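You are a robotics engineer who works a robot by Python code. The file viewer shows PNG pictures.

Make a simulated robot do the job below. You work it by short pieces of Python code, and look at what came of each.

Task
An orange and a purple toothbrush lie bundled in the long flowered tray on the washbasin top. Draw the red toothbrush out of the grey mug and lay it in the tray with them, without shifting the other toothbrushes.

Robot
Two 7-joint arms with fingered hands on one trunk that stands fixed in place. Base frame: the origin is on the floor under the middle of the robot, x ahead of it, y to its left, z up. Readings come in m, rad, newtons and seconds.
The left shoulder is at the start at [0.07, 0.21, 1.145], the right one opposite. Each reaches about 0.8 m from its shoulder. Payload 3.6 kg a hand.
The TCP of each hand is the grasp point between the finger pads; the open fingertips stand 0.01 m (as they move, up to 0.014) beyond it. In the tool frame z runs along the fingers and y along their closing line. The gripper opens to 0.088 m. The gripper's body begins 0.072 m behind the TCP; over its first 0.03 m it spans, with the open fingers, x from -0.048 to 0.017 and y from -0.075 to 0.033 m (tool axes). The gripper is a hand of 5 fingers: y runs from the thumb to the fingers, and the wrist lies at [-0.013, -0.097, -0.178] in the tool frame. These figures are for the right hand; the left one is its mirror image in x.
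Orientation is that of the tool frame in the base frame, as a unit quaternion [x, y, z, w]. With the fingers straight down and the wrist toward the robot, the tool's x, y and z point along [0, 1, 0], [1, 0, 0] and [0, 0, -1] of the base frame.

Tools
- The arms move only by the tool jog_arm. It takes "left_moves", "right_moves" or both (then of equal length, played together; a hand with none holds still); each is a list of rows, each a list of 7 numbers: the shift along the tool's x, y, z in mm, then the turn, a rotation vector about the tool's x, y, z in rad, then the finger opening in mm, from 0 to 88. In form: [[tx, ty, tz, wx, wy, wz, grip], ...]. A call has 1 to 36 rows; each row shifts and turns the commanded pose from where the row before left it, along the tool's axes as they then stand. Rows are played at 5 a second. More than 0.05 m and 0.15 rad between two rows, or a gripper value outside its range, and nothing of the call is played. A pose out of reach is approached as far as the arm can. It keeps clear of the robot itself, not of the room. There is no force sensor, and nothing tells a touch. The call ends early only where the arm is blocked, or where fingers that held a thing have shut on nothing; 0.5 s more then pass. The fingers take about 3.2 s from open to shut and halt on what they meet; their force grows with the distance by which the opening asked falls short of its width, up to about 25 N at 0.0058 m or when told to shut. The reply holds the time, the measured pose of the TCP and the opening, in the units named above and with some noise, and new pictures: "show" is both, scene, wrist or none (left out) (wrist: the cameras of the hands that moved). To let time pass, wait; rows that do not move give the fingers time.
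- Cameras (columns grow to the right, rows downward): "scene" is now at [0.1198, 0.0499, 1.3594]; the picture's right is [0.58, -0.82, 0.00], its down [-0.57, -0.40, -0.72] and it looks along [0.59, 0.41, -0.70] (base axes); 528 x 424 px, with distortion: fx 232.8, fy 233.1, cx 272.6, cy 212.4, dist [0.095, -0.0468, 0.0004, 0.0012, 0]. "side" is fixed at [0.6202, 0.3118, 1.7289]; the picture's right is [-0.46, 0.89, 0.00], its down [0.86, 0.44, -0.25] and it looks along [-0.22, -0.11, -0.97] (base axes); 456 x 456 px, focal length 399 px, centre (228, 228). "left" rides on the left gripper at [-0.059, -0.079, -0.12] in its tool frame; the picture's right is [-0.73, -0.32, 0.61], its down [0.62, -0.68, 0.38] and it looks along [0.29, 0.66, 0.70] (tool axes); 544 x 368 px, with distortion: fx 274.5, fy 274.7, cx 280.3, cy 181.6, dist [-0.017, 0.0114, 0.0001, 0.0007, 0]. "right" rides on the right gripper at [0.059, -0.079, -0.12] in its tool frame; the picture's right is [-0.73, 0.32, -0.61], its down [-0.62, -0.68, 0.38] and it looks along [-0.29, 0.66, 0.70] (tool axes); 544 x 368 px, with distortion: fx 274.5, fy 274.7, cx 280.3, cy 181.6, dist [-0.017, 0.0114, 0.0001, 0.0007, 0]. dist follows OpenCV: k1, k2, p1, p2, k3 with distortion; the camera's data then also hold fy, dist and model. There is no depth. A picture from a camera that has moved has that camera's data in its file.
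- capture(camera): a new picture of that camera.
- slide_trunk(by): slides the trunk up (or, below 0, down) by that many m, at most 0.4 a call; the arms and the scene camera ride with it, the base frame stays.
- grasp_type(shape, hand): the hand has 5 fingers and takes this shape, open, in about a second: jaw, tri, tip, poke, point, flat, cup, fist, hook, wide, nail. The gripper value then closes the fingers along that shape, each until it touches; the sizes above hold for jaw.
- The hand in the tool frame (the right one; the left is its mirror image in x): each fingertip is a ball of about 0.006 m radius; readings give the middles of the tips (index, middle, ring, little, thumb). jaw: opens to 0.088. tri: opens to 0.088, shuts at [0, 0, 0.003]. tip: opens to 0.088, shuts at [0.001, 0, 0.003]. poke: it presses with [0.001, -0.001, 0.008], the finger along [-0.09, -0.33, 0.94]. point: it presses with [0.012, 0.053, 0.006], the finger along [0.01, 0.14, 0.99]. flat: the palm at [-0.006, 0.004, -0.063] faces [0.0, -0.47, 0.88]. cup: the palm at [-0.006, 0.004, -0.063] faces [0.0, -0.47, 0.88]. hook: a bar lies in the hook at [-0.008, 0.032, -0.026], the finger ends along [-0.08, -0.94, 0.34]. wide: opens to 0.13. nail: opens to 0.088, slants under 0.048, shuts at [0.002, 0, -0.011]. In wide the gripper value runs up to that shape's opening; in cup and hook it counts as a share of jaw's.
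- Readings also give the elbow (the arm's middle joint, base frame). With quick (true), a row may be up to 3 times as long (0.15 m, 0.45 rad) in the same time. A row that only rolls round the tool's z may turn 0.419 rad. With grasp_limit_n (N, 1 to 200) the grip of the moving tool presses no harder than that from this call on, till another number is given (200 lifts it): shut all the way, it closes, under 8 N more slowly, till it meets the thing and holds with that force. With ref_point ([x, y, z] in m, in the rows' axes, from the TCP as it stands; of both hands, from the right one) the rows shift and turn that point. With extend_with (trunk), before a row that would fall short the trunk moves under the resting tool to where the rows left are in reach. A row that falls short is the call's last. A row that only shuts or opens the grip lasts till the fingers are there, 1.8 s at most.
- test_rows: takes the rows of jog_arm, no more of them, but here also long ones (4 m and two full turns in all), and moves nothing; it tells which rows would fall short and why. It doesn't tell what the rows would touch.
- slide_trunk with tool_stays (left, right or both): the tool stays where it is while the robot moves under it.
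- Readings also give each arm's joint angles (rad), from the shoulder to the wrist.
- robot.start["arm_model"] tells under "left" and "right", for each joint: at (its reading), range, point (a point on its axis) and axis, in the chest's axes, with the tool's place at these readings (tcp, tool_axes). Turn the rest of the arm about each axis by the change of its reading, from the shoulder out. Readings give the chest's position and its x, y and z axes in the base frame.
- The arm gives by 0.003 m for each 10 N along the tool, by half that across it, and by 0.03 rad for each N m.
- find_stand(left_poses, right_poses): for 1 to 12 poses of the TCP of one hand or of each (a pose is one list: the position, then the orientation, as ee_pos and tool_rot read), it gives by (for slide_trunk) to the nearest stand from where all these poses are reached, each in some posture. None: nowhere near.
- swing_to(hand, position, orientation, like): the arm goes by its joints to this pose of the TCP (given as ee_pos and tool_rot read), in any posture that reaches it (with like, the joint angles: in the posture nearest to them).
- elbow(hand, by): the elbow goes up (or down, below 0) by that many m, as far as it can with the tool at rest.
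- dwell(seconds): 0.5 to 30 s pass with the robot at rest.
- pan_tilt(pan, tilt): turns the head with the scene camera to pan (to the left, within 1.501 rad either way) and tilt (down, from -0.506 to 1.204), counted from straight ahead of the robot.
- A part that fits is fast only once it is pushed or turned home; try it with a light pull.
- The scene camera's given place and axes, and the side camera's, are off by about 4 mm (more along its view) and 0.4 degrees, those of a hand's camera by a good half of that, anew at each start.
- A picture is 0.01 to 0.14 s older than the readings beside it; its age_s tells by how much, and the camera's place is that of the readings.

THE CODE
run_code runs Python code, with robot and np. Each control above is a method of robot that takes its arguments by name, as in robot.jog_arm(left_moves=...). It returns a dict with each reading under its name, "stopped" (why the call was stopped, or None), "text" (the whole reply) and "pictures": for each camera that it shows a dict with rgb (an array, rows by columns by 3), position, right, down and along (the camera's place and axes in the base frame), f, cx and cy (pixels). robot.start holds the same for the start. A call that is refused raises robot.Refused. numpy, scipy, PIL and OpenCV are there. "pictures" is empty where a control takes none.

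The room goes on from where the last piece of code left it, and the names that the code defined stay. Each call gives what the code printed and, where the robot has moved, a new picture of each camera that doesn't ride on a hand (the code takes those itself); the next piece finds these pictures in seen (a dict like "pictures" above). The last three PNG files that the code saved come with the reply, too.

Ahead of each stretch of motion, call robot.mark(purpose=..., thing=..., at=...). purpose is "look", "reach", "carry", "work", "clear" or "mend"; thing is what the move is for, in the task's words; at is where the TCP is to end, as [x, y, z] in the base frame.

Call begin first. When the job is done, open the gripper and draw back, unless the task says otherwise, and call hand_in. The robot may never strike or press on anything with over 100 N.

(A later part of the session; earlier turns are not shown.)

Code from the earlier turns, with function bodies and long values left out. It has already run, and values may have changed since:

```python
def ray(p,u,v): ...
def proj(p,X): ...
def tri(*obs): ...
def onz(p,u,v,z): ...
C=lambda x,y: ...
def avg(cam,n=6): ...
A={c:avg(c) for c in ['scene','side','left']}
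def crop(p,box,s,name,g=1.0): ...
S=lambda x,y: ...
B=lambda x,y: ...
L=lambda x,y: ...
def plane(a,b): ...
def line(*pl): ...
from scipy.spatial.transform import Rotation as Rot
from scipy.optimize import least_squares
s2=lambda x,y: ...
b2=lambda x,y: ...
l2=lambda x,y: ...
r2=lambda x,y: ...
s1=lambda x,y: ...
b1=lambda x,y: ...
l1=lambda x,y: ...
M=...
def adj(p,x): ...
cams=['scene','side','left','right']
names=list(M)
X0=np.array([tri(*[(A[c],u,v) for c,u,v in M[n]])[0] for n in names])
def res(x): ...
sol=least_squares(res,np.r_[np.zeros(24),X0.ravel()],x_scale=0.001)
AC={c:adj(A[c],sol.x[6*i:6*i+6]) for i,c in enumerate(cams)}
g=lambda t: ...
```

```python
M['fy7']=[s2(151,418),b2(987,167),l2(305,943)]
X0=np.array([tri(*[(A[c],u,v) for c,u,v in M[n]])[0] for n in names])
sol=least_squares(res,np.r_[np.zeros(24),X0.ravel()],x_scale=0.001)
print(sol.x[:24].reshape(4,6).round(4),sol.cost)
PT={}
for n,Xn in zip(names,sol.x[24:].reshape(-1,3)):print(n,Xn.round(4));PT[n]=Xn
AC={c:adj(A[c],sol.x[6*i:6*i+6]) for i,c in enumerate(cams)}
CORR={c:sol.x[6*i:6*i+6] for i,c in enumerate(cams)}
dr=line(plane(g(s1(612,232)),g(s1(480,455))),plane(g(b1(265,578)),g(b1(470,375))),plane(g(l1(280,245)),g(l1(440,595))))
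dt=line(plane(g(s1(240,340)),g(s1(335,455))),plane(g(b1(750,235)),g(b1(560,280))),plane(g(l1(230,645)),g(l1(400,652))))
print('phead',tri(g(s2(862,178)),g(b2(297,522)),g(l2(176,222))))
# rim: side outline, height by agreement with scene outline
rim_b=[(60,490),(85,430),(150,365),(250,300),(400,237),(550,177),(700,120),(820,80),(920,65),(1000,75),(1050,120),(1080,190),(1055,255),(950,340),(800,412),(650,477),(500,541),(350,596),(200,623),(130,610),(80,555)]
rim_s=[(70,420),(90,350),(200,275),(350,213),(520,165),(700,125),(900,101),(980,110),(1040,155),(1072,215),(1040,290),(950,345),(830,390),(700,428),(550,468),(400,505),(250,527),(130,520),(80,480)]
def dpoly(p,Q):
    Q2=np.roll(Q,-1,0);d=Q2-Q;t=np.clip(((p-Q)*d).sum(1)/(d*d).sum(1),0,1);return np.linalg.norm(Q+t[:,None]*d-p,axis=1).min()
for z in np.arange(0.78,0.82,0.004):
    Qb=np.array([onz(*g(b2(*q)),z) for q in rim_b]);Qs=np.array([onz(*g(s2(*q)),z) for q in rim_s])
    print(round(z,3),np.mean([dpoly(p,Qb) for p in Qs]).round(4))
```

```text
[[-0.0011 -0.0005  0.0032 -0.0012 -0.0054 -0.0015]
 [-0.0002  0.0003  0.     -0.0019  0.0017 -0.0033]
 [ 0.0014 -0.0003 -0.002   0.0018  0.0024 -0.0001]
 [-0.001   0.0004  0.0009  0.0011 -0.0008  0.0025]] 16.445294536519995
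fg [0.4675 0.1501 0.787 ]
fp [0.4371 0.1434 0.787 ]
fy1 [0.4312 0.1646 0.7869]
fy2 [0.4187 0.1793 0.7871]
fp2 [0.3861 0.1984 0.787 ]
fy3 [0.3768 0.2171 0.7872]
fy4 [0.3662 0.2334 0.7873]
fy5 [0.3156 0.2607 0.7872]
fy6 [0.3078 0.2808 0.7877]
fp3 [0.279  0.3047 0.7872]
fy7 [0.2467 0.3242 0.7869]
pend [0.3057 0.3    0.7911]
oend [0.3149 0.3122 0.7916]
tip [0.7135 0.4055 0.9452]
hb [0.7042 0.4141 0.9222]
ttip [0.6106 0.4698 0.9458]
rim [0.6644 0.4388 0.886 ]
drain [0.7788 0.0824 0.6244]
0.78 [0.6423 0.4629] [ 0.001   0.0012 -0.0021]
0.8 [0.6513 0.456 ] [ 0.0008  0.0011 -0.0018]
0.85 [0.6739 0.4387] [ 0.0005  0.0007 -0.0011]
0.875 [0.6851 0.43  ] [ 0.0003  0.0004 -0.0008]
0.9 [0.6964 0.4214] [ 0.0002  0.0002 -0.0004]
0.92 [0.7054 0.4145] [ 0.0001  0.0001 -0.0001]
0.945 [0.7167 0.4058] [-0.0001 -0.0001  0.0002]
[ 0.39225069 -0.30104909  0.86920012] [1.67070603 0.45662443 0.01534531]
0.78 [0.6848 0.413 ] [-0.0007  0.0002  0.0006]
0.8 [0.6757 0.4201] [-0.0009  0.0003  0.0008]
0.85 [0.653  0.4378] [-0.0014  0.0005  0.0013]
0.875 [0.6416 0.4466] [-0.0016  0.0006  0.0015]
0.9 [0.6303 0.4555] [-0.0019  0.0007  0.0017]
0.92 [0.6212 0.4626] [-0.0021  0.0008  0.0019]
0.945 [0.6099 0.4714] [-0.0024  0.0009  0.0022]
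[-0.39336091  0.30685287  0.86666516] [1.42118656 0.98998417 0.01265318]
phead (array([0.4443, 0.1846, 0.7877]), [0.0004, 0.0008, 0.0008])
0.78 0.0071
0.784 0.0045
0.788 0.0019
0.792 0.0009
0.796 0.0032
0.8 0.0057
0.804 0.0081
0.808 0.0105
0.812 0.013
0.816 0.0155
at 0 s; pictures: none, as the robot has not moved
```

```python
AM=robot.start['arm_model']['left']
def fk(q,chest=np.array([0.0024,0.002,1.1458])):
    R=np.eye(3);t=np.zeros(3);pts=[]
    for i in range(7):
        p=np.array(AM['point'][i]);ax=np.array(AM['axis'][i]);ax=ax/np.linalg.norm(ax)
        pts.append(R@p+t+chest)
        Ri=Rot.from_rotvec(ax*(q[i]-AM['at'][i])).as_matrix()
        t=R@(p-Ri@p)+t;R=R@Ri
    return R@np.array(AM['tcp'])+t+chest,R@np.array(AM['tool_axes']).T,np.array(pts)
nrm=lambda v:np.array(v,float)/np.linalg.norm(v)
ez=np.array([0,0,1.])
a=nrm([0.392,-0.303,0.868]);c=nrm(np.cross(ez,a));b=np.cross(c,a)
print(a,b,c)
G0=np.array([0.7000,0.4186,0.908])
def Rg(phi,t):
    phi=np.radians(phi);t=np.radians(t)
    z=c*np.cos(phi)-b*np.sin(phi);y=-b*np.cos(phi)-c*np.sin(phi)
    z=z*np.cos(t)-a*np.sin(t)
    return np.stack([np.cross(y,z),y,z],1)
def rows_from(p,R,poses):
    out=[]
    for p2,R2,gp in poses:
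        out.append([float(v) for v in list(R.T@(p2-p)*1000)+list(Rot.from_matrix(R.T@R2).as_rotvec())+[gp]]);p,R=p2,R2
    return out
p0=np.array(robot.start['left_ee_pos']);R0=Rot.from_quat(robot.start['left_tool_rot']).as_matrix()
for phi in [0,-10,-20,-30,-45,-60,-90]:
  for t in [0,15,30]:
    R=Rg(phi,t);w=G0+R@[0.013,-0.097,-0.178]
    r=robot.test_rows(left_moves=rows_from(p0,R0,[(G0-0.08*R[:,2],R,40),(G0,R,40)]))
    print(phi,t,w.round(3),np.linalg.norm(w-[0.07,0.21,1.146]).round(3),np.degrees(Rot.from_matrix(R0.T@R).magnitude()).round(),r['text'][:260].replace('\n',' '))
```

```text
[ 0.39221637 -0.30316724  0.8684791 ] [ 0.68713738 -0.53112915 -0.49572579] [ 0.61156238  0.79119622 -0.        ]
0 0 [0.653 0.23  0.849] 0.655 134.0 left hand would fall short: row 1, 2 (row 1: joint 4 at its end (1 is at the shoulder); short by 0.319 m and 1.85 rad; the last pose is in reach with the trunk moved by -0.15 m; with extend_with the robot looks for a place from which the rows are in reach) lef
0 15 [0.673 0.218 0.889] 0.655 133.0 left hand would fall short: row 1, 2 (row 1: joint 4 at its end (1 is at the shoulder); short by 0.318 m and 1.833 rad; no clear posture reaches the last pose from here; it does with the tool turned by [-0.279, 0.052, -0.436] rad about the base axes; with exte
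0 30 [0.699 0.216 0.927] 0.666 134.0 left hand would fall short: row 1, 2 (row 1: joint 2, 6 at its end (1 is at the shoulder); short by 0.202 m and 1.169 rad; no clear posture reaches the last pose from here; with extend_with the robot looks for a place from which the rows are in reach) left fin
-10 0 [0.622 0.236 0.865] 0.62 126.0 left hand would fall short: row 1, 2 (row 1: joint 4 at its end (1 is at the shoulder); short by 0.293 m and 1.658 rad; the last pose is in reach with the trunk moved by -0.05 m; with extend_with the robot looks for a place from which the rows are in reach) le
-10 15 [0.642 0.224 0.905] 0.621 125.0 left hand would fall short: row 1, 2 (row 1: joint 4 at its end (1 is at the shoulder); short by 0.278 m and 1.553 rad; the last pose is in reach with the trunk moved by -0.05 m; with extend_with the robot looks for a place from which the rows are in reach) le
-10 30 [0.67  0.221 0.942] 0.634 125.0 left hand would fall short: row 1, 2 (row 1: joint 2, 6 at its end (1 is at the shoulder); short by 0.171 m and 0.942 rad; the last pose is in reach with the trunk moved by -0.15 m; with extend_with the robot looks for a place from which the rows are in reach)
-20 0 [0.593 0.248 0.882] 0.587 119.0 every row is in reach left fingertips at the last pose, as now bent (base frame): [[0.681, 0.455, 0.936], [0.676, 0.461, 0.924], [0.668, 0.463, 0.913], [0.651, 0.457, 0.903], [0.721, 0.38, 0.886]]
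-20 15 [0.614 0.235 0.922] 0.589 117.0 left hand would fall short: row 1, 2 (row 1: joint 6 at its end (1 is at the shoulder); short by 0.197 m and 1.047 rad; another posture of the arm reaches the last pose; with extend_with the robot looks for a place from which the rows are in reach) left finger
-20 30 [0.643 0.23  0.958] 0.603 116.0 left hand would fall short: row 1, 2 (row 1: joint 2, 6 at its end (1 is at the shoulder); short by 0.135 m and 0.698 rad; another posture of the arm reaches the last pose; with extend_with the robot looks for a place from which the rows are in reach) left fin
-30 0 [0.568 0.265 0.899] 0.558 112.0 every row is in reach left fingertips at the last pose, as now bent (base frame): [[0.688, 0.459, 0.934], [0.683, 0.464, 0.922], [0.675, 0.467, 0.911], [0.657, 0.463, 0.902], [0.714, 0.375, 0.887]]
-30 15 [0.588 0.252 0.939] 0.56 109.0 left hand would fall short: row 1, 2 (row 1: joint 6 at its end (1 is at the shoulder); short by 0.164 m and 0.838 rad; another posture of the arm reaches the last pose; with extend_with the robot looks for a place from which the rows are in reach) left finger
-30 30 [0.618 0.245 0.974] 0.576 107.0 left hand would fall short: row 1, 2 (row 1: joint 2, 6 at its end (1 is at the shoulder); short by 0.088 m and 0.436 rad; another posture of the arm reaches the last pose; with extend_with the robot looks for a place from which the rows are in reach) left fin
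-45 0 [0.537 0.299 0.925] 0.524 102.0 every row is in reach left fingertips at the last pose, as now bent (base frame): [[0.7, 0.462, 0.93], [0.695, 0.468, 0.918], [0.687, 0.471, 0.907], [0.667, 0.471, 0.9], [0.702, 0.371, 0.891]]
-45 15 [0.557 0.286 0.965] 0.525 97.0 left hand would fall short: row 1, 2 (row 1: joint 3, 6 at its end (1 is at the shoulder); short by 0.05 m and 0.244 rad; another posture of the arm reaches the last pose; with extend_with the robot looks for a place from which the rows are in reach) left fing
-45 30 [0.588 0.275 0.998] 0.543 94.0 every row is in reach left fingertips at the last pose, as now bent (base frame): [[0.701, 0.463, 0.928], [0.691, 0.467, 0.919], [0.678, 0.468, 0.913], [0.658, 0.464, 0.917], [0.702, 0.371, 0.891]]
-60 0 [0.517 0.342 0.949] 0.505 92.0 every row is in reach left fingertips at the last pose, as now bent (base frame): [[0.712, 0.463, 0.925], [0.707, 0.468, 0.912], [0.699, 0.472, 0.902], [0.679, 0.475, 0.897], [0.69, 0.37, 0.896]]
-60 15 [0.537 0.328 0.988] 0.507 86.0 every row is in reach left fingertips at the last pose, as now bent (base frame): [[0.713, 0.463, 0.924], [0.705, 0.468, 0.913], [0.694, 0.472, 0.905], [0.673, 0.474, 0.905], [0.69, 0.37, 0.896]]
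-60 30 [0.568 0.313 1.02 ] 0.524 82.0 every row is in reach left fingertips at the last pose, as now bent (base frame): [[0.713, 0.463, 0.922], [0.703, 0.468, 0.914], [0.69, 0.472, 0.909], [0.67, 0.472, 0.915], [0.69, 0.37, 0.896]]
-90 0 [0.513 0.44  0.985] 0.525 78.0 every row is in reach left fingertips at the last pose, as now bent (base frame): [[0.732, 0.454, 0.913], [0.728, 0.458, 0.9], [0.72, 0.464, 0.889], [0.703, 0.475, 0.886], [0.669, 0.378, 0.909]]
-90 15 [0.533 0.425 1.024] 0.525 68.0 every row is in reach left fingertips at the last pose, as now bent (base frame): [[0.733, 0.454, 0.911], [0.726, 0.46, 0.901], [0.717, 0.467, 0.893], [0.699, 0.478, 0.895], [0.669, 0.378, 0.908]]
-90 30 [0.561 0.404 1.055] 0.535 60.0 every row is in reach left fingertips at the last pose, as now bent (base frame): [[0.733, 0.453, 0.91], [0.724, 0.461, 0.902], [0.714, 0.469, 0.898], [0.697, 0.48, 0.905], [0.669, 0.378, 0.908]]
at 0 s; pictures: scene, side
```

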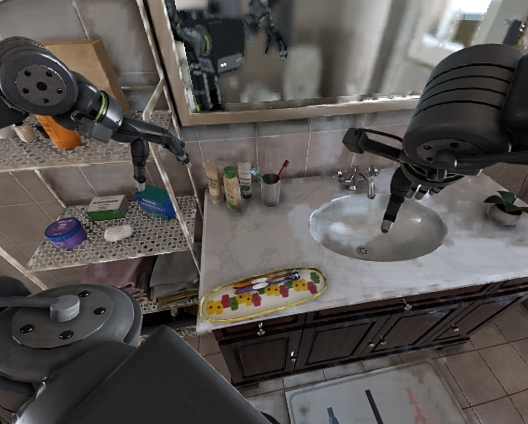

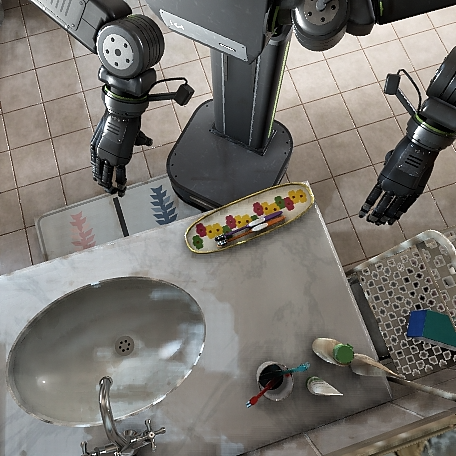

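```python
robot.mark(purpose="reach",thing="red toothbrush",at=[0.700,0.418,0.910])
r=robot.grasp_type(shape="tri",hand="left")
print(r['text'])
p=robot.capture(camera='left')['pictures']['left']
crop(p,(0,0,544,368),2,'a.png',.8)
p=avg('scene',3);crop(p,(90,90,210,210),7,'b.png',.6)
p=avg('side',3);crop(p,(345,110,456,235),7,'c.png',.6)
```

```text
t: 0.9
left_ee_pos: [0.3052, 0.4264, 1.1058]
left_tool_rot: [0.707, 0.707, -0.002, 0.0]
left_opening: 0.0864
left_shape: tri
left_fingertips: [[-0.0072, 0.0491, 0.0023], [0.0064, 0.05, 0.003], [0.0204, -0.0061, -0.0412], [0.0307, -0.0086, -0.0477], [0.0007, -0.0502, 0.0008]]
left_joint angles: [1.087, 2.272, -0.787, 2.293, 1.948, -1.018, 0.192]
left_elbow: [-0.0828, 0.4577, 1.2488]
right_ee_pos: [0.4542, 0.0477, 1.1099]
right_tool_rot: [0.707, 0.707, -0.001, -0.001]
right_opening: 0.0876
right_shape: jaw
right_fingertips: [[0.0054, 0.0487, 0.0015], [-0.0097, 0.0506, 0.0031], [-0.0227, 0.05, 0.0003], [-0.036, 0.0481, -0.0158], [-0.0008, -0.0508, 0.0017]]
right_joint angles: [2.36, 0.199, -1.901, 1.871, -1.52, 1.244, -1.501]
right_elbow: [0.2904, -0.2436, 1.3536]
trunk travel left (down, up): [-0.681, 0.259]
chest position: [0.0023, 0.002, 1.1458]
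chest axes: [[1.0, 0.0, -0.0013], [0.0, 1.0, -0.0015], [0.0013, 0.0015, 1.0]]
head pan, tilt: [0.613, 0.766]
at 1 s; pictures: scene, side, a.png, b.png, c.png
```

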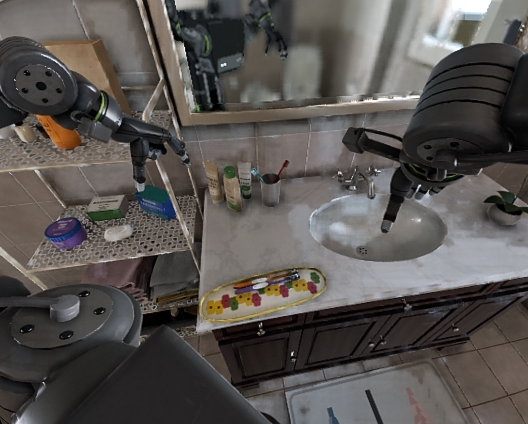

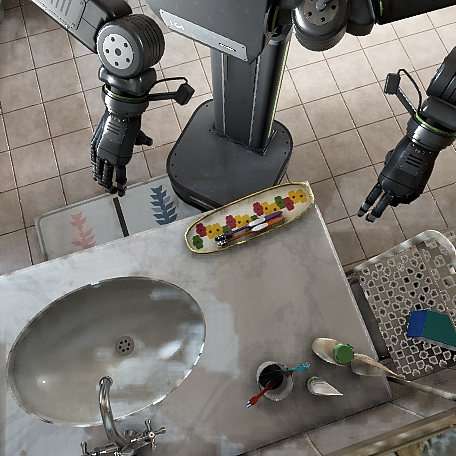

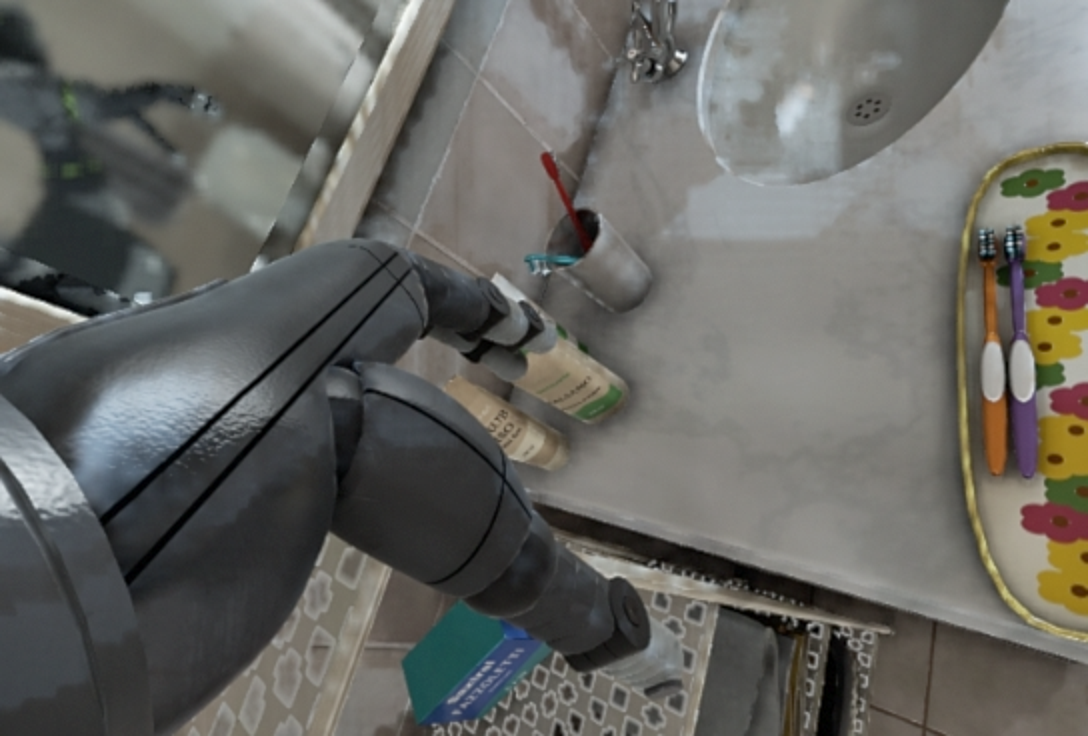

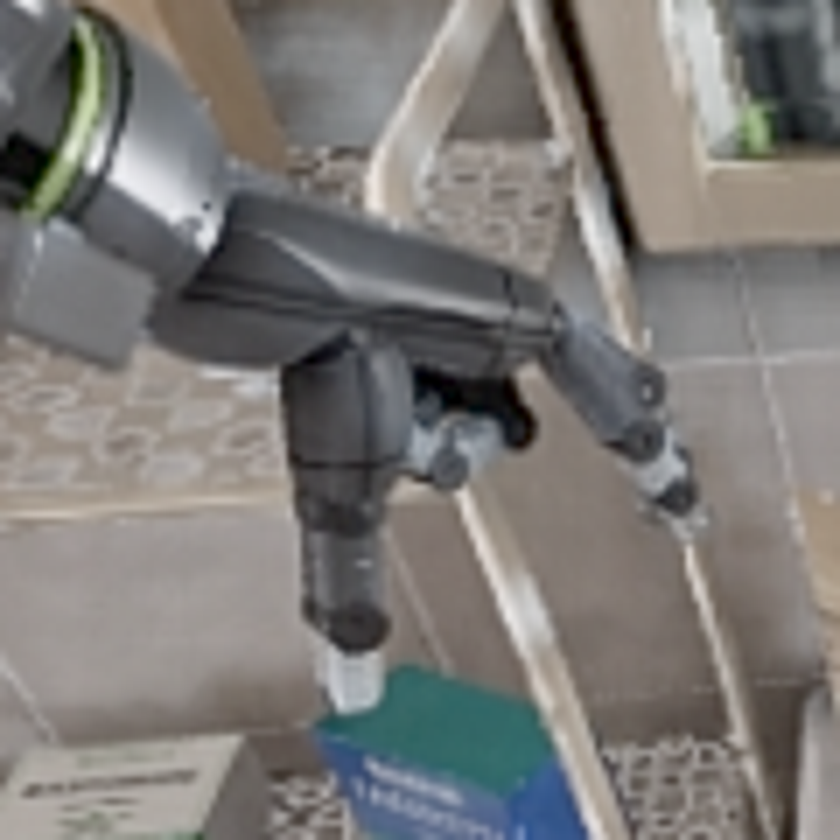

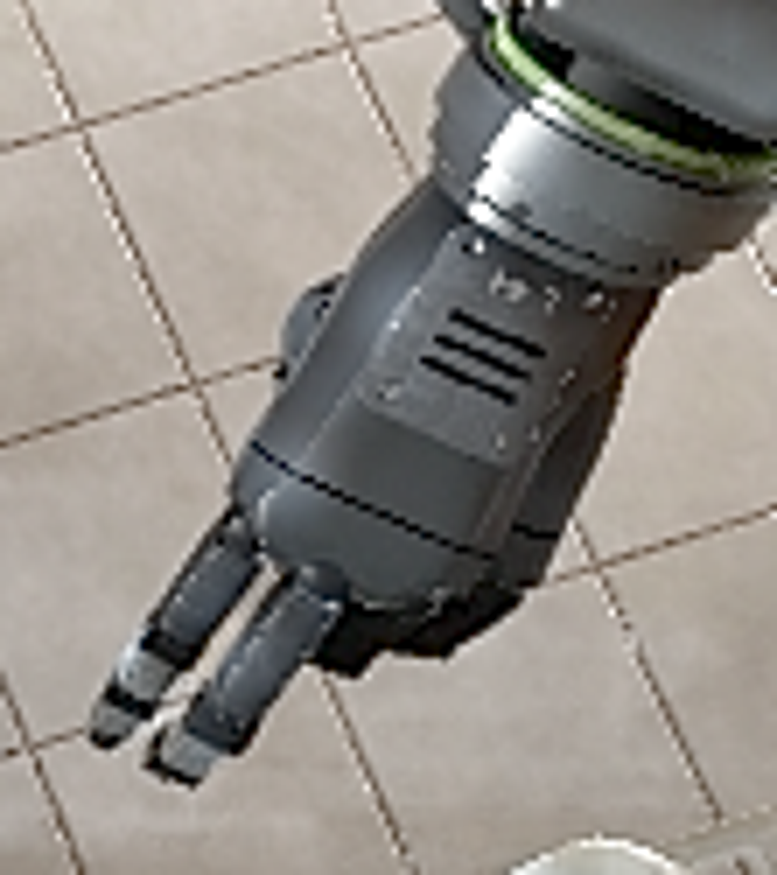

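```python
def seg(p,q,r,n=10): return [(np.array(p)+(np.array(q)-np.array(p))*s,r) for s in np.linspace(0,1,n)]
def handpts(op):
    h=op/2+0.006;H=[]
    for x in (-0.007,0.007):
        H+=seg([x,0.022,-0.062],[x,0.022+h*0.45,-0.032],0.009)+seg([x,0.022+h*0.45,-0.032],[x,h,0.003],0.007)
    H+=seg([0.023,0.022,-0.063],[0.023,0.026,-0.032],0.009)+seg([0.023,0.026,-0.032],[0.022,0.006,-0.029],0.008)+seg([0.022,0.006,-0.029],[0.02,-0.006,-0.041],0.007)
    H+=seg([0.039,0.018,-0.067],[0.037,0.021,-0.04],0.009)+seg([0.037,0.021,-0.04],[0.034,0.004,-0.037],0.008)+seg([0.034,0.004,-0.037],[0.031,-0.009,-0.048],0.007)
    H+=seg([0,-0.035,-0.09],[0,-0.02-h*0.5,-0.03],0.013)+seg([0,-0.02-h*0.5,-0.03],[0,-h,0.003],0.007)
    for x in (-0.003,0.015,0.034): H+=seg([x,0.018,-0.072],[x,-0.04,-0.11],0.015)
    H+=seg([0.013,-0.055,-0.125],[0.013,-0.097,-0.178],0.04)
    return np.array([h_[0] for h_ in H]),np.array([h_[1] for h_ in H])
MUG=np.array([0.6644,0.4388,0.886])
teal=np.array([np.array([0.6416,0.4466,0.875])+nrm([-0.393,0.307,0.867])*s for s in np.linspace(0,0.082,30)])
def clear(p,R,op):
    H,r=handpts(op);W=p+H@R.T
    dr_=np.maximum(np.linalg.norm(W[:,:2]-MUG[:2],axis=1)-0.038,0);dz=np.maximum(W[:,2]-MUG[2],0)
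    dm=np.hypot(dr_,dz)-r
    dtl=np.linalg.norm(W[:,None]-teal[None],axis=2).min(1)-r-0.006
    return round(dm.min(),4),H[dm.argmin()].round(3),round(dtl.min(),4),H[dtl.argmin()].round(3)
G0=np.array([0.6995,0.4185,0.910])
for phi in [-10,-20,-30,-45]:
  for t in [0,8,15,30]:
    print(phi,t,clear(G0,Rg(phi,t),0.03))
lo=np.array(AM['range'])[:,0];hi=np.array(AM['range'])[:,1]
def ik(p,R,q0,w=0.01,ze=None):
    def f(q):
        pp,RR,pts=fk(q)
        r=np.r_[(pp-p)*10,Rot.from_matrix(RR@R.T).as_rotvec()*2,w*(q-q0)]
        if ze is not None: r=np.r_[r,(pts[3][2]-ze)*1]
        return r
    s=least_squares(f,np.clip(q0,lo+1e-3,hi-1e-3),bounds=(lo,hi));pp,RR,pts=fk(s.x)
    return s.x,np.linalg.norm(pp-p),pts
q0=np.array(r['left_joint angles'])
u=nrm([0.1386,-0.1154,0]);n=np.cross(ez,u)
for phi,t in [(-20,0),(-20,8),(-25,8),(-30,8)]:
  for ze in [0.95,1.0,1.05,1.1]:
    q,e,pts=ik(G0,Rg(phi,t),np.array([1.1,0.5,-0.8,0.8,0.5,-0.5,0.2]),ze=ze);print(phi,t,q.round(2),round(e,4),pts[3].round(3))
Rp=np.stack([-u,n,-ez],1)
for ze in [0.95,1.0,1.05,1.1,1.15,1.2]:
    q,e,pts=ik(np.array([0.40,0.19,0.797]),Rp,q0,ze=ze);print(q.round(2),round(e,4),pts[3].round(3))
```

```text
-10 0 (np.float64(-0.008), array([ 0.034,  0.004, -0.037]), np.float64(0.0196), array([ 0.037,  0.021, -0.04 ]))
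-10 8 (np.float64(-0.0032), array([ 0.034,  0.004, -0.037]), np.float64(0.0262), array([ 0.037,  0.021, -0.04 ]))
-10 15 (np.float64(0.0024), array([ 0.034,  0.004, -0.037]), np.float64(0.0319), array([ 0.037,  0.021, -0.04 ]))
-10 30 (np.float64(0.0152), array([ 0.034,  0.004, -0.037]), np.float64(0.0413), array([ 0.023,  0.026, -0.032]))
-20 0 (np.float64(-0.0054), array([ 0.034,  0.004, -0.037]), np.float64(0.0139), array([ 0.037,  0.021, -0.04 ]))
-20 8 (np.float64(0.0001), array([ 0.034,  0.004, -0.037]), np.float64(0.0201), array([ 0.037,  0.021, -0.04 ]))
-20 15 (np.float64(0.0052), array([ 0.034,  0.004, -0.037]), np.float64(0.0255), array([ 0.037,  0.021, -0.04 ]))
-20 30 (np.float64(0.016), array([ 0.   , -0.021,  0.003]), np.float64(0.0367), array([ 0.023,  0.026, -0.032]))
-30 0 (np.float64(-0.0026), array([ 0.034,  0.004, -0.037]), np.float64(0.0086), array([ 0.037,  0.021, -0.04 ]))
-30 8 (np.float64(0.0032), array([ 0.034,  0.004, -0.037]), np.float64(0.014), array([ 0.037,  0.021, -0.04 ]))
-30 15 (np.float64(0.0086), array([ 0.034,  0.004, -0.037]), np.float64(0.019), array([ 0.037,  0.021, -0.04 ]))
-30 30 (np.float64(0.0156), array([ 0.   , -0.021,  0.003]), np.float64(0.03), array([ 0.037,  0.021, -0.04 ]))
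-45 0 (np.float64(0.0008), array([ 0.034,  0.004, -0.037]), np.float64(0.0016), array([ 0.038,  0.02 , -0.049]))
-45 8 (np.float64(0.0071), array([ 0.034,  0.004, -0.037]), np.float64(0.0068), array([ 0.037,  0.021, -0.043]))
-45 15 (np.float64(0.0128), array([ 0.034,  0.004, -0.037]), np.float64(0.0111), array([ 0.037,  0.021, -0.04 ]))
-45 30 (np.float64(0.0149), array([ 0.   , -0.021,  0.003]), np.float64(0.0215), array([ 0.037,  0.021, -0.04 ]))
-20 0 [ 0.79  0.    0.19  0.65  1.2   1.08 -0.27] 0.0 [0.31  0.218 0.952]
-20 0 [ 1.03 -0.24  1.32  0.65 -0.09  0.9   0.09] 0.0 [0.335 0.164 0.995]
-20 0 [ 1.27 -0.21  2.12  0.65 -0.99  1.02  0.36] 0.0001 [0.358 0.171 1.041]
-20 0 [ 1.38 -0.11  2.57  0.66 -1.45  1.16  0.42] 0.0007 [0.367 0.191 1.063]
-20 8 [ 0.82  0.02  0.11  0.67  1.41  1.15 -0.46] 0.0002 [0.315 0.219 0.959]
-20 8 [ 1.02 -0.24  1.15  0.66  0.25  0.9  -0.2 ] 0.0 [0.336 0.162 0.996]
-20 8 [ 1.26 -0.25  1.93  0.66 -0.64  0.95  0.11] 0.0001 [0.357 0.16  1.043]
-20 8 [ 1.42 -0.13  2.57  0.67 -1.31  1.12  0.25] 0.0004 [0.37  0.186 1.076]
-25 8 [ 0.79 -0.14  0.51  0.84  1.09  0.88 -0.54] 0.0 [0.306 0.182 0.95 ]
-25 8 [ 1.02 -0.32  1.24  0.84  0.18  0.7  -0.2 ] 0.0 [0.331 0.139 0.997]
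-25 8 [ 1.25 -0.33  1.82  0.84 -0.58  0.75  0.14] 0.0 [0.352 0.137 1.045]
-25 8 [ 1.46 -0.21  2.44  0.85 -1.27  0.95  0.34] 0.0001 [0.371 0.166 1.091]
-30 8 [ 0.79 -0.23  0.69  0.98  1.    0.68 -0.63] 0.0 [0.302 0.16  0.95 ]
-30 8 [ 1.01 -0.37  1.26  0.98  0.17  0.53 -0.23] 0.0 [0.327 0.125 0.998]
-30 8 [ 1.24 -0.38  1.76  0.98 -0.59  0.57  0.19] 0.0 [0.348 0.122 1.046]
-30 8 [ 1.46 -0.29  2.27  0.98 -1.22  0.76  0.42] 0.0001 [0.367 0.145 1.094]
[ 1.77  0.47 -2.47  2.2   0.91 -1.41  2.81] 0.0022 [0.352 0.333 1.179]
[-1.15  2.57  0.52  2.3   0.89 -1.17  2.75] 0.0349 [0.323 0.365 1.232]
[-1.15  2.57  0.52  2.3   0.89 -1.17  2.75] 0.0349 [0.323 0.365 1.232]
[-1.15  2.57  0.52  2.3   0.89 -1.17  2.75] 0.0349 [0.323 0.365 1.232]
[-1.15  2.57  0.52  2.3   0.89 -1.17  2.75] 0.0349 [0.323 0.365 1.232]
[-1.15  2.57  0.52  2.3   0.9  -1.17  2.74] 0.0349 [0.323 0.365 1.232]
at 1 s; pictures: none, as the robot has not moved
```

```python
PH=np.array([0.4443,0.1846,0.791])
tc=lambda X:np.round([(X-PH)@u,(X-PH)@n],4)
print([tuple(map(float,tc(onz(*g(b2(*q)),0.791)))) for q in rim_b]);print(tc(PT['pend']),tc(PT['oend']))
def Rplace(phi,t,rho,beta=0):
    # rho: tool z leaning toward +n
    rho=np.radians(rho);t=np.radians(t)
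    z=-ez*np.cos(rho)+n*np.sin(rho);y=n*np.cos(rho)+ez*np.sin(rho)
    z=z*np.cos(t)-u*np.sin(t)
    return Rot.from_rotvec(-n*np.radians(beta)).as_matrix()@np.stack([np.cross(y,z),y,z],1)
GP=PH-0.04*u-0.024*n;GP[2]=0.799
p0=np.array(r['left_ee_pos']);R0=Rot.from_quat(r['left_tool_rot']).as_matrix()
def slerp(Ra,Rb,s): return Ra@Rot.from_rotvec(s*Rot.from_matrix(Ra.T@Rb).as_rotvec()).as_matrix()
def T(poses,p=None,R=None):
    x=robot.test_rows(left_moves=rows_from(p0 if p is None else p,R0 if R is None else R,poses));return x['text'].split('left fingertips')[0].strip()[:300]
for phi,t in [(-25,22),(-30,20),(-35,20)]:
    R=Rg(phi,t)
    for mid in [None,(np.array([0.48,0.40,1.05]),slerp(R0,Rg(phi,0),0.7),50),(np.array([0.48,0.40,1.05]),slerp(R0,R,0.9),50),(np.array([0.52,0.38,1.05]),slerp(R0,R,0.4),50)]:
        poses=([mid] if mid else [])+[(G0-0.07*R[:,2],R,30),(G0,R,30),(G0+0.13*nrm(a+0.5*ez),R,30)]
        print(phi,t,T(poses))
rng=np.random.default_rng(0)
for rho in [-10,0,15,30,45,60]:
  for dz in [0,0.1,0.2]:
    best=None
    for k in range(6):
        R=Rplace(0,20,rho,2);p=GP-[0,0,dz]
        def f(q):
            pp,RR,pts=fk(q);return np.r_[(pp-p)*30,Rot.from_matrix(RR@R.T).as_rotvec()*6,0.1*((q-(lo+hi)/2)/((hi-lo)/2))**3]
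        s=least_squares(f,lo+(hi-lo)*(0.25+0.5*rng.random(7)),bounds=(lo,hi),max_nfev=60)
        if best is None or s.cost<best.cost:best=s
    pp,RR,pts=fk(best.x);print(rho,dz,best.x.round(2),np.linalg.norm(pp-p).round(4),pts[3].round(2))
```

```text
[(0.062, -0.0358), (0.0482, -0.0502), (0.0223, -0.0615), (-0.0137, -0.0685), (-0.0639, -0.0691), (-0.1143, -0.0687), (-0.1649, -0.0674), (-0.2047, -0.0647), (-0.2355, -0.0569), (-0.2571, -0.044), (-0.2649, -0.0244), (-0.2634, -0.0002), (-0.2469, 0.0157), (-0.2055, 0.0275), (-0.1537, 0.0302), (-0.1034, 0.0307), (-0.0538, 0.031), (-0.0058, 0.0287), (0.0386, 0.0186), (0.0564, 0.0067), (0.0638, -0.0148)]
[-0.1803  0.    ] [-0.1811  0.0153]
-25 22 left hand would fall short: row 1, 2, 3 (row 1: joint 6 at its end (1 is at the shoulder); short by 0.2 m and 1.012 rad; another posture of the arm reaches the last pose; with extend_with the robot looks for a place from which the rows are in reach)
-25 22 left hand would fall short: row 1, 2, 3, 4 (row 1: joint 4 at its end (1 is at the shoulder); short by 0.102 m and 0.768 rad; another posture of the arm reaches the last pose; with extend_with the robot looks for a place from which the rows are in reach)
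-25 22 left hand would fall short: row 1, 2, 3, 4 (row 1: joint 4 at its end (1 is at the shoulder); short by 0.127 m and 1.204 rad; another posture of the arm reaches the last pose; with extend_with the robot looks for a place from which the rows are in reach)
-25 22 left hand would fall short: row 2, 3, 4 (row 2: joint 3, 6 at its end (1 is at the shoulder); short by 0.12 m and 0.838 rad; another posture of the arm reaches the last pose; with extend_with the robot looks for a place from which the rows are in reach)
-30 20 left hand would fall short: row 1, 2, 3 (row 1: joint 6 at its end (1 is at the shoulder); short by 0.181 m and 0.89 rad; another posture of the arm reaches the last pose; with extend_with the robot looks for a place from which the rows are in reach)
-30 20 left hand would fall short: row 1, 2, 3, 4 (row 1: joint 4 at its end (1 is at the shoulder); short by 0.091 m and 0.663 rad; another posture of the arm reaches the last pose; with extend_with the robot looks for a place from which the rows are in reach)
-30 20 left hand would fall short: row 1, 2, 3, 4 (row 1: joint 4 at its end (1 is at the shoulder); short by 0.121 m and 1.117 rad; another posture of the arm reaches the last pose; with extend_with the robot looks for a place from which the rows are in reach)
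-30 20 left hand would fall short: row 2, 3, 4 (row 2: joint 3, 6 at its end (1 is at the shoulder); short by 0.102 m and 0.698 rad; another posture of the arm reaches the last pose; with extend_with the robot looks for a place from which the rows are in reach)
-35 20 left hand would fall short: row 1, 2 (row 1: joint 6 at its end (1 is at the shoulder); short by 0.163 m and 0.785 rad; another posture of the arm reaches the last pose; with extend_with the robot looks for a place from which the rows are in reach)
-35 20 left hand would fall short: row 1, 2, 3, 4 (row 1: joint 4 at its end (1 is at the shoulder); short by 0.067 m and 0.489 rad; another posture of the arm reaches the last pose; with extend_with the robot looks for a place from which the rows are in reach)
-35 20 left hand would fall short: row 1, 2, 3, 4 (row 1: joint 4 at its end (1 is at the shoulder); short by 0.112 m and 0.995 rad; another posture of the arm reaches the last pose; with extend_with the robot looks for a place from which the rows are in reach)
-35 20 left hand would fall short: row 2, 3 (row 2: joint 3, 6 at its end (1 is at the shoulder); short by 0.081 m and 0.541 rad; another posture of the arm reaches the last pose; with extend_with the robot looks for a place from which the rows are in reach)
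-10 0 [ 1.87  0.35 -2.52  2.01  1.37 -1.24  2.38] 0.0 [0.36 0.3  1.21]
-10 0.1 [ 1.55  0.33 -2.48  1.78 -1.96  1.23 -0.74] 0.0 [0.37 0.29 1.12]
-10 0.2 [ 0.01 -0.28  0.03  1.43 -0.84 -1.36  0.85] 0.0001 [0.1  0.13 0.85]
0 0 [ 1.87  0.2  -2.57  2.03  1.34 -1.32  2.56] 0.0 [0.37 0.26 1.21]
0 0.1 [ 1.55  0.19 -2.56  1.77  1.16 -1.32  2.58] 0.0 [0.37 0.25 1.12]
0 0.2 [-0.04 -0.27 -0.06  1.41 -0.99 -1.31  1.04] 0.0001 [0.09 0.13 0.85]
15 0 [-0.19 -0.4  -0.24  2.03 -1.33 -1.41  0.74] 0.0069 [0.05 0.08 0.87]
15 0.1 [-0.16 -0.36 -0.16  1.71 -1.31 -1.36  1.01] 0.0001 [0.05 0.1  0.86]
15 0.2 [-0.06 -0.27 -0.15  1.3  -1.29 -1.28  1.35] 0.0 [0.08 0.12 0.85]
30 0 [-0.22 -0.4  -0.3   1.9  -1.6  -1.39  0.99] 0.0001 [0.04 0.08 0.87]
30 0.1 [-0.19 -0.35 -0.22  1.57 -1.59 -1.34  1.31] 0.0001 [0.05 0.1  0.86]
30 0.2 [-0.04 -0.32 -0.12  1.08  1.49  1.3  -1.46] 0.0001 [0.09 0.11 0.86]
45 0 [-0.25 -0.38 -0.31  1.76  1.27  1.37 -1.85] 0.0001 [0.03 0.09 0.87]
45 0.1 [-0.17 -0.38 -0.18  1.36  1.22  1.37 -1.51] 0.0001 [0.05 0.09 0.86]
45 0.2 [ 0.09 -0.4   0.11  0.7   1.03  1.41 -1.06] 0.0004 [0.13 0.09 0.87]
60 0 [-0.23 -0.39 -0.25  1.57  0.98  1.41 -1.56] 0.0001 [0.03 0.09 0.87]
60 0.1 [-0.14 -0.4  -0.07  1.19  0.92  1.41 -1.23] 0.0059 [0.06 0.09 0.86]
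60 0.2 [ 0.07 -0.4   0.21  0.68  0.77  1.41 -0.89] 0.0163 [0.12 0.1  0.86]
at 1 s; pictures: scene, side
```

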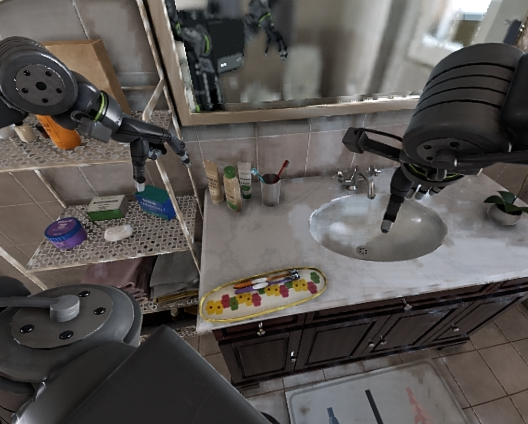

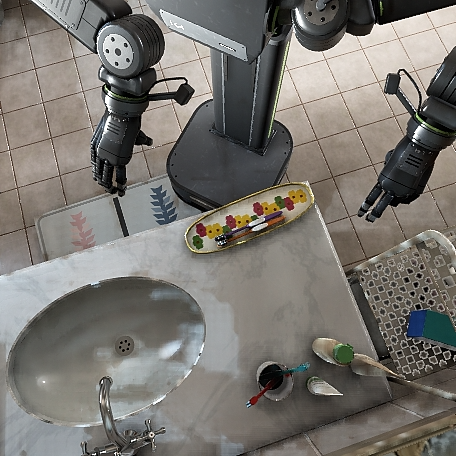

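```python
def onplane(p,uu,vv,P0,N):
    o,rr=ray(p,uu,vv);return o+rr*((P0-o)@N)/(rr@N)
for nm,(x,y),xt in [('iMCP',(560,335),-0.007),('iPIP',(645,440),-0.012),('iDIP',(678,497),-0.012),('itip',(690,528),-0.007),('rPIP',(452,465),0.016),('lPIP',(515,428),0.033),('tIP',(357,625),-0.006),('ttip',(352,698),0)]:
    X=onplane(AC['scene'],90+x/7-.5,90+y/7-.5,p0+xt*R0[:,0],R0[:,0]);print(nm,(R0.T@(X-p0)).round(3))
def Rg2(phi,t):
    phi=np.radians(phi);t=np.radians(t)
    z=c*np.cos(phi)-b*np.sin(phi);y=b*np.cos(phi)+c*np.sin(phi)
    z=z*np.cos(t)-a*np.sin(t)
    return np.stack([np.cross(y,z),y,z],1)
def Rp2(t,rho,beta=0):
    rho=np.radians(rho);t=np.radians(t)
    z=-ez*np.cos(rho)+n*np.sin(rho);y=-(n*np.cos(rho)+ez*np.sin(rho))
    z=z*np.cos(t)-u*np.sin(t)
    return Rot.from_rotvec(-n*np.radians(beta)).as_matrix()@np.stack([np.cross(y,z),y,z],1)
for phi in [0,15,25,35,45]:
  for t in [0,10,20]:
    R=Rg2(phi,t);Rp=Rp2(t,0,2);w=G0+R@[0.013,-0.097,-0.178]
    poses=[(G0-0.07*R[:,2],R,30),(G0,R,30),(G0+0.13*nrm(a+0.5*ez),R,30),(GP+[0,0,0.08],Rp,30),(GP,Rp,30)]
    print(phi,t,w.round(3),np.linalg.norm(w-[0.07,0.21,1.146]).round(3),clear(G0,R,0.03)[::2],T(poses)[:220])
def best_ik(p,R,qi):
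    def f(q):
        pp,RR,pts=fk(q);return np.r_[(pp-p)*30,Rot.from_matrix(RR@R.T).as_rotvec()*6,0.1*((q-(lo+hi)/2)/((hi-lo)/2))**3]
    s=least_squares(f,qi,bounds=(lo,hi),max_nfev=100);pp,RR,pts=fk(s.x)
    return s.x.round(2),np.linalg.norm(pp-p).round(4),pts[3].round(2)
qi=np.array([1.4,0.6,-1.8,1.2,1.9,-1,-0.7])
for phi in [15,25,35,45]:
  for dz in [0,-0.1]: print(phi,dz,best_ik(G0-[0,0,dz],Rg2(phi,10),qi))
for rho in [-20,0,20]: print(rho,best_ik(GP,Rp2(10,rho,2),qi))
```

```text
iMCP [-0.007  0.03  -0.063]
iPIP [-0.012  0.041 -0.031]
iDIP [-0.012  0.045 -0.012]
itip [-0.007  0.049  0.002]
rPIP [ 0.016  0.003 -0.032]
lPIP [ 0.033  0.032 -0.024]
tIP [-0.006 -0.044 -0.018]
ttip [-0.    -0.05   0.003]
0 0 [0.529 0.325 0.969] 0.505 (np.float64(0.0121), np.float64(0.0401)) every row is in reach
0 10 [0.544 0.32  0.996] 0.509 (np.float64(0.0116), np.float64(0.0443)) every row is in reach
0 20 [0.562 0.319 1.022] 0.519 (np.float64(0.0113), np.float64(0.0482)) every row is in reach
15 0 [0.551 0.284 0.945] 0.527 (np.float64(0.0122), np.float64(0.0465)) left hand would fall short: row 1, 2, 3, 4, 5 (row 1: joint 1, 2 at its end (1 is at the shoulder); short by 0.077 m and 0.349 rad; another posture of the arm reaches the last pose; with extend_with the robot looks for a
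15 10 [0.565 0.279 0.972] 0.53 (np.float64(0.0118), np.float64(0.0488)) left hand would fall short: row 1, 2, 3, 4, 5 (row 1: joint 1, 2 at its end (1 is at the shoulder); short by 0.066 m and 0.262 rad; another posture of the arm reaches the last pose; with extend_with the robot looks for a
15 20 [0.581 0.279 0.999] 0.536 (np.float64(0.0116), np.float64(0.0484)) left hand would fall short: row 1, 2, 3, 4, 5 (row 1: joint 1, 2 at its end (1 is at the shoulder); short by 0.058 m and 0.209 rad; another posture of the arm reaches the last pose; with extend_with the robot looks for a
25 0 [0.572 0.261 0.928] 0.55 (np.float64(0.0122), np.float64(0.0492)) left hand would fall short: row 1, 2, 3, 4, 5 (row 1: joint 1, 2, 6 at its end (1 is at the shoulder); short by 0.108 m and 0.454 rad; another posture of the arm reaches the last pose; with extend_with the robot looks fo
25 10 [0.586 0.257 0.955] 0.552 (np.float64(0.0118), np.float64(0.0487)) left hand would fall short: row 1, 2, 3, 4, 5 (row 1: joint 1, 2 at its end (1 is at the shoulder); short by 0.098 m and 0.401 rad; another posture of the arm reaches the last pose; with extend_with the robot looks for a
25 20 [0.6   0.257 0.983] 0.556 (np.float64(0.0116), np.float64(0.0483)) left hand would fall short: row 1, 2, 3, 4, 5 (row 1: joint 1, 2 at its end (1 is at the shoulder); short by 0.089 m and 0.314 rad; another posture of the arm reaches the last pose; with extend_with the robot looks for a
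35 0 [0.597 0.243 0.91 ] 0.578 (np.float64(0.012), np.float64(0.0496)) left hand would fall short: row 1, 2, 3, 4, 5 (row 1: joint 2, 6 at its end (1 is at the shoulder); short by 0.145 m and 0.628 rad; another posture of the arm reaches the last pose; with extend_with the robot looks for a
35 10 [0.61  0.239 0.938] 0.579 (np.float64(0.0116), np.float64(0.0492)) left hand would fall short: row 1, 2, 3, 4, 5 (row 1: joint 1, 2, 6 at its end (1 is at the shoulder); short by 0.126 m and 0.489 rad; another posture of the arm reaches the last pose; with extend_with the robot looks fo
35 20 [0.622 0.239 0.967] 0.581 (np.float64(0.0115), np.float64(0.0488)) left hand would fall short: row 1, 2, 3, 4, 5 (row 1: joint 1, 2 at its end (1 is at the shoulder); short by 0.117 m and 0.401 rad; another posture of the arm reaches the last pose; with extend_with the robot looks for a
45 0 [0.625 0.23  0.893] 0.61 (np.float64(0.0118), np.float64(0.0505)) left hand would fall short: row 1, 2, 3, 4, 5 (row 1: joint 2, 6 at its end (1 is at the shoulder); short by 0.182 m and 0.768 rad; another posture of the arm reaches the last pose; with extend_with the robot looks for a
45 10 [0.637 0.226 0.921] 0.61 (np.float64(0.0114), np.float64(0.05)) left hand would fall short: row 1, 2, 3, 4, 5 (row 1: joint 2, 6 at its end (1 is at the shoulder); short by 0.163 m and 0.628 rad; another posture of the arm reaches the last pose; with extend_with the robot looks for a
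45 20 [0.648 0.226 0.95 ] 0.61 (np.float64(0.0113), np.float64(0.0497)) left hand would fall short: row 1, 2, 3, 4, 5 (row 1: joint 1, 2, 6 at its end (1 is at the shoulder); short by 0.145 m and 0.506 rad; another posture of the arm reaches the last pose; with extend_with the robot looks fo
15 0 (array([ 0.77,  0.51, -0.63,  1.18, -0.36, -1.01, -0.72]), np.float64(0.0001), array([0.28, 0.35, 0.97]))
15 -0.1 (array([ 1.33,  0.78, -1.43,  1.34,  0.16, -1.19, -0.46]), np.float64(0.0), array([0.3 , 0.41, 1.09]))
25 0 (array([ 0.78,  0.33, -0.47,  1.01, -0.7 , -1.03, -0.66]), np.float64(0.0), array([0.3 , 0.3 , 0.95]))
25 -0.1 (array([ 0.8 ,  0.09,  0.02,  1.21, -0.85, -0.99, -1.17]), np.float64(0.0), array([0.31, 0.24, 0.96]))
35 0 (array([ 0.86,  0.17, -0.31,  0.74, -1.07, -1.03, -0.49]), np.float64(0.0001), array([0.32, 0.25, 0.97]))
35 -0.1 (array([ 0.94,  0.32, -0.51,  1.02, -0.72, -1.24, -0.72]), np.float64(0.0002), array([0.33, 0.29, 0.99]))
45 0 (array([ 1.15,  0.12, -1.12,  0.21, -0.55, -1.15, -0.07]), np.float64(0.0045), array([0.36, 0.22, 1.03]))
45 -0.1 (array([ 1.51,  0.34, -2.05,  0.72,  0.35, -1.41, -0.05]), np.float64(0.0002), array([0.37, 0.29, 1.12]))
-20 (array([ 1.42,  0.73, -2.07,  1.33,  2.59, -1.41, -2.05]), np.float64(0.0001), array([0.31, 0.4 , 1.1 ]))
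0 (array([ 1.44,  0.82, -1.95,  1.63,  2.15, -1.23, -1.66]), np.float64(0.0), array([0.3 , 0.42, 1.11]))
20 (array([ 1.54,  0.8 , -2.02,  1.86,  1.76, -1.13, -1.24]), np.float64(0.0), array([0.3 , 0.41, 1.13]))
at 1 s; pictures: scene, side
```

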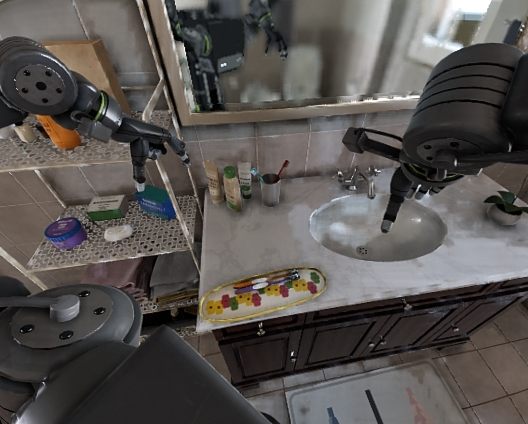

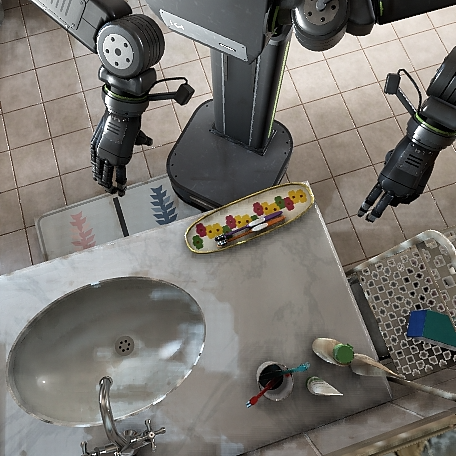

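```python
print('rack bend',tri((AC['scene'],145,117),(AC['side'],432,235)))
print('front post');line(plane((AC['scene'],156,162),(AC['scene'],197,262)),plane((AC['side'],350,272),(AC['side'],425,237)))
print('tube top',tri((AC['scene'],190+365/6-.5,130+197/6-.5),(AC['side'],220+700/7-.5,320+520/7-.5)))
for phi in [25,30,35]:
    R=Rg2(phi,8)
    print(phi,best_ik(G0,R,qi))
    PRE=G0-0.09*R[:,2]+[0,0,0.03]
    qp,e,el=best_ik(PRE,R,np.array([0.8,0.3,-0.4,1.2,-0.7,-1,-0.6]));print('pre',PRE.round(3),qp,e,el)
    if phi==30:
        for s in np.linspace(0,1,11):
            pp,RR,pts=fk(q0+(qp-q0)*s);print(round(s,1),pp.round(3),pts[3].round(3),pts[5].round(3),np.linalg.norm(pp-(p0+(PRE-p0)*s)).round(3))
```

```text
rack bend (array([0.3618, 0.517 , 1.1687]), [0.0056, 0.0056])
front post
0.78 [0.3495 0.5223] [ 0. -0.]
0.8 [0.3494 0.5225] [ 0. -0.]
0.85 [0.349  0.5231] [-0. -0.]
0.875 [0.3488 0.5234] [ 0. -0.]
0.9 [0.3486 0.5237] [ 0. -0.]
0.92 [0.3485 0.524 ] [ 0. -0.]
0.945 [0.3483 0.5243] [0. 0.]
[-0.00742189  0.01225362  0.99989738] [1.10954431 0.87687594]
tube top (array([0.6452, 0.5125, 0.9315]), [0.0027, 0.0027])
25 (array([ 0.73,  0.27, -0.33,  1.02, -0.82, -0.96, -0.72]), np.float64(0.0001), array([0.29, 0.28, 0.94]))
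pre [0.681 0.331 0.932] [ 0.65  0.01 -0.15  1.21 -1.04 -1.04 -0.9 ] 0.0 [0.28 0.21 0.92]
30 (array([ 0.78,  0.22, -0.31,  0.9 , -0.97, -0.98, -0.61]), np.float64(0.0001), array([0.3 , 0.27, 0.95]))
pre [0.688 0.33  0.929] [ 0.72 -0.02 -0.15  1.04 -1.19 -1.06 -0.75] 0.0 [0.29 0.2  0.93]
0.0 [0.305 0.424 1.109] [-0.081  0.458  1.249] [0.208 0.436 1.287] 0.004
0.1 [0.376 0.464 1.123] [-0.025  0.492  1.226] [0.258 0.445 1.287] 0.067
0.2 [0.448 0.492 1.14 ] [0.035 0.512 1.196] [0.308 0.449 1.28 ] 0.128
0.3 [0.515 0.511 1.152] [0.094 0.517 1.16 ] [0.359 0.448 1.265] 0.179
0.4 [0.571 0.524 1.155] [0.15  0.507 1.12 ] [0.408 0.441 1.242] 0.214
0.5 [0.617 0.53  1.143] [0.2   0.482 1.078] [0.456 0.426 1.209] 0.231
0.6 [0.65  0.526 1.115] [0.241 0.443 1.038] [0.5   0.401 1.168] 0.227
0.7 [0.673 0.508 1.073] [0.272 0.393 1.001] [0.538 0.364 1.119] 0.201
0.8 [0.686 0.471 1.023] [0.291 0.334 0.97 ] [0.567 0.312 1.065] 0.154
0.9 [0.691 0.412 0.972] [0.299 0.268 0.947] [0.583 0.245 1.01 ] 0.088
1.0 [0.688 0.333 0.93 ] [0.295 0.2   0.935] [0.584 0.161 0.96 ] 0.003
35 (array([ 0.85,  0.18, -0.34,  0.75, -1.08, -1.03, -0.48]), np.float64(0.0), array([0.32, 0.26, 0.97]))
pre [0.695 0.33  0.926] [ 0.81 -0.06 -0.14  0.83 -1.34 -1.09 -0.58] 0.0 [0.31 0.19 0.96]
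at 1 s; pictures: none, as the robot has not moved
```

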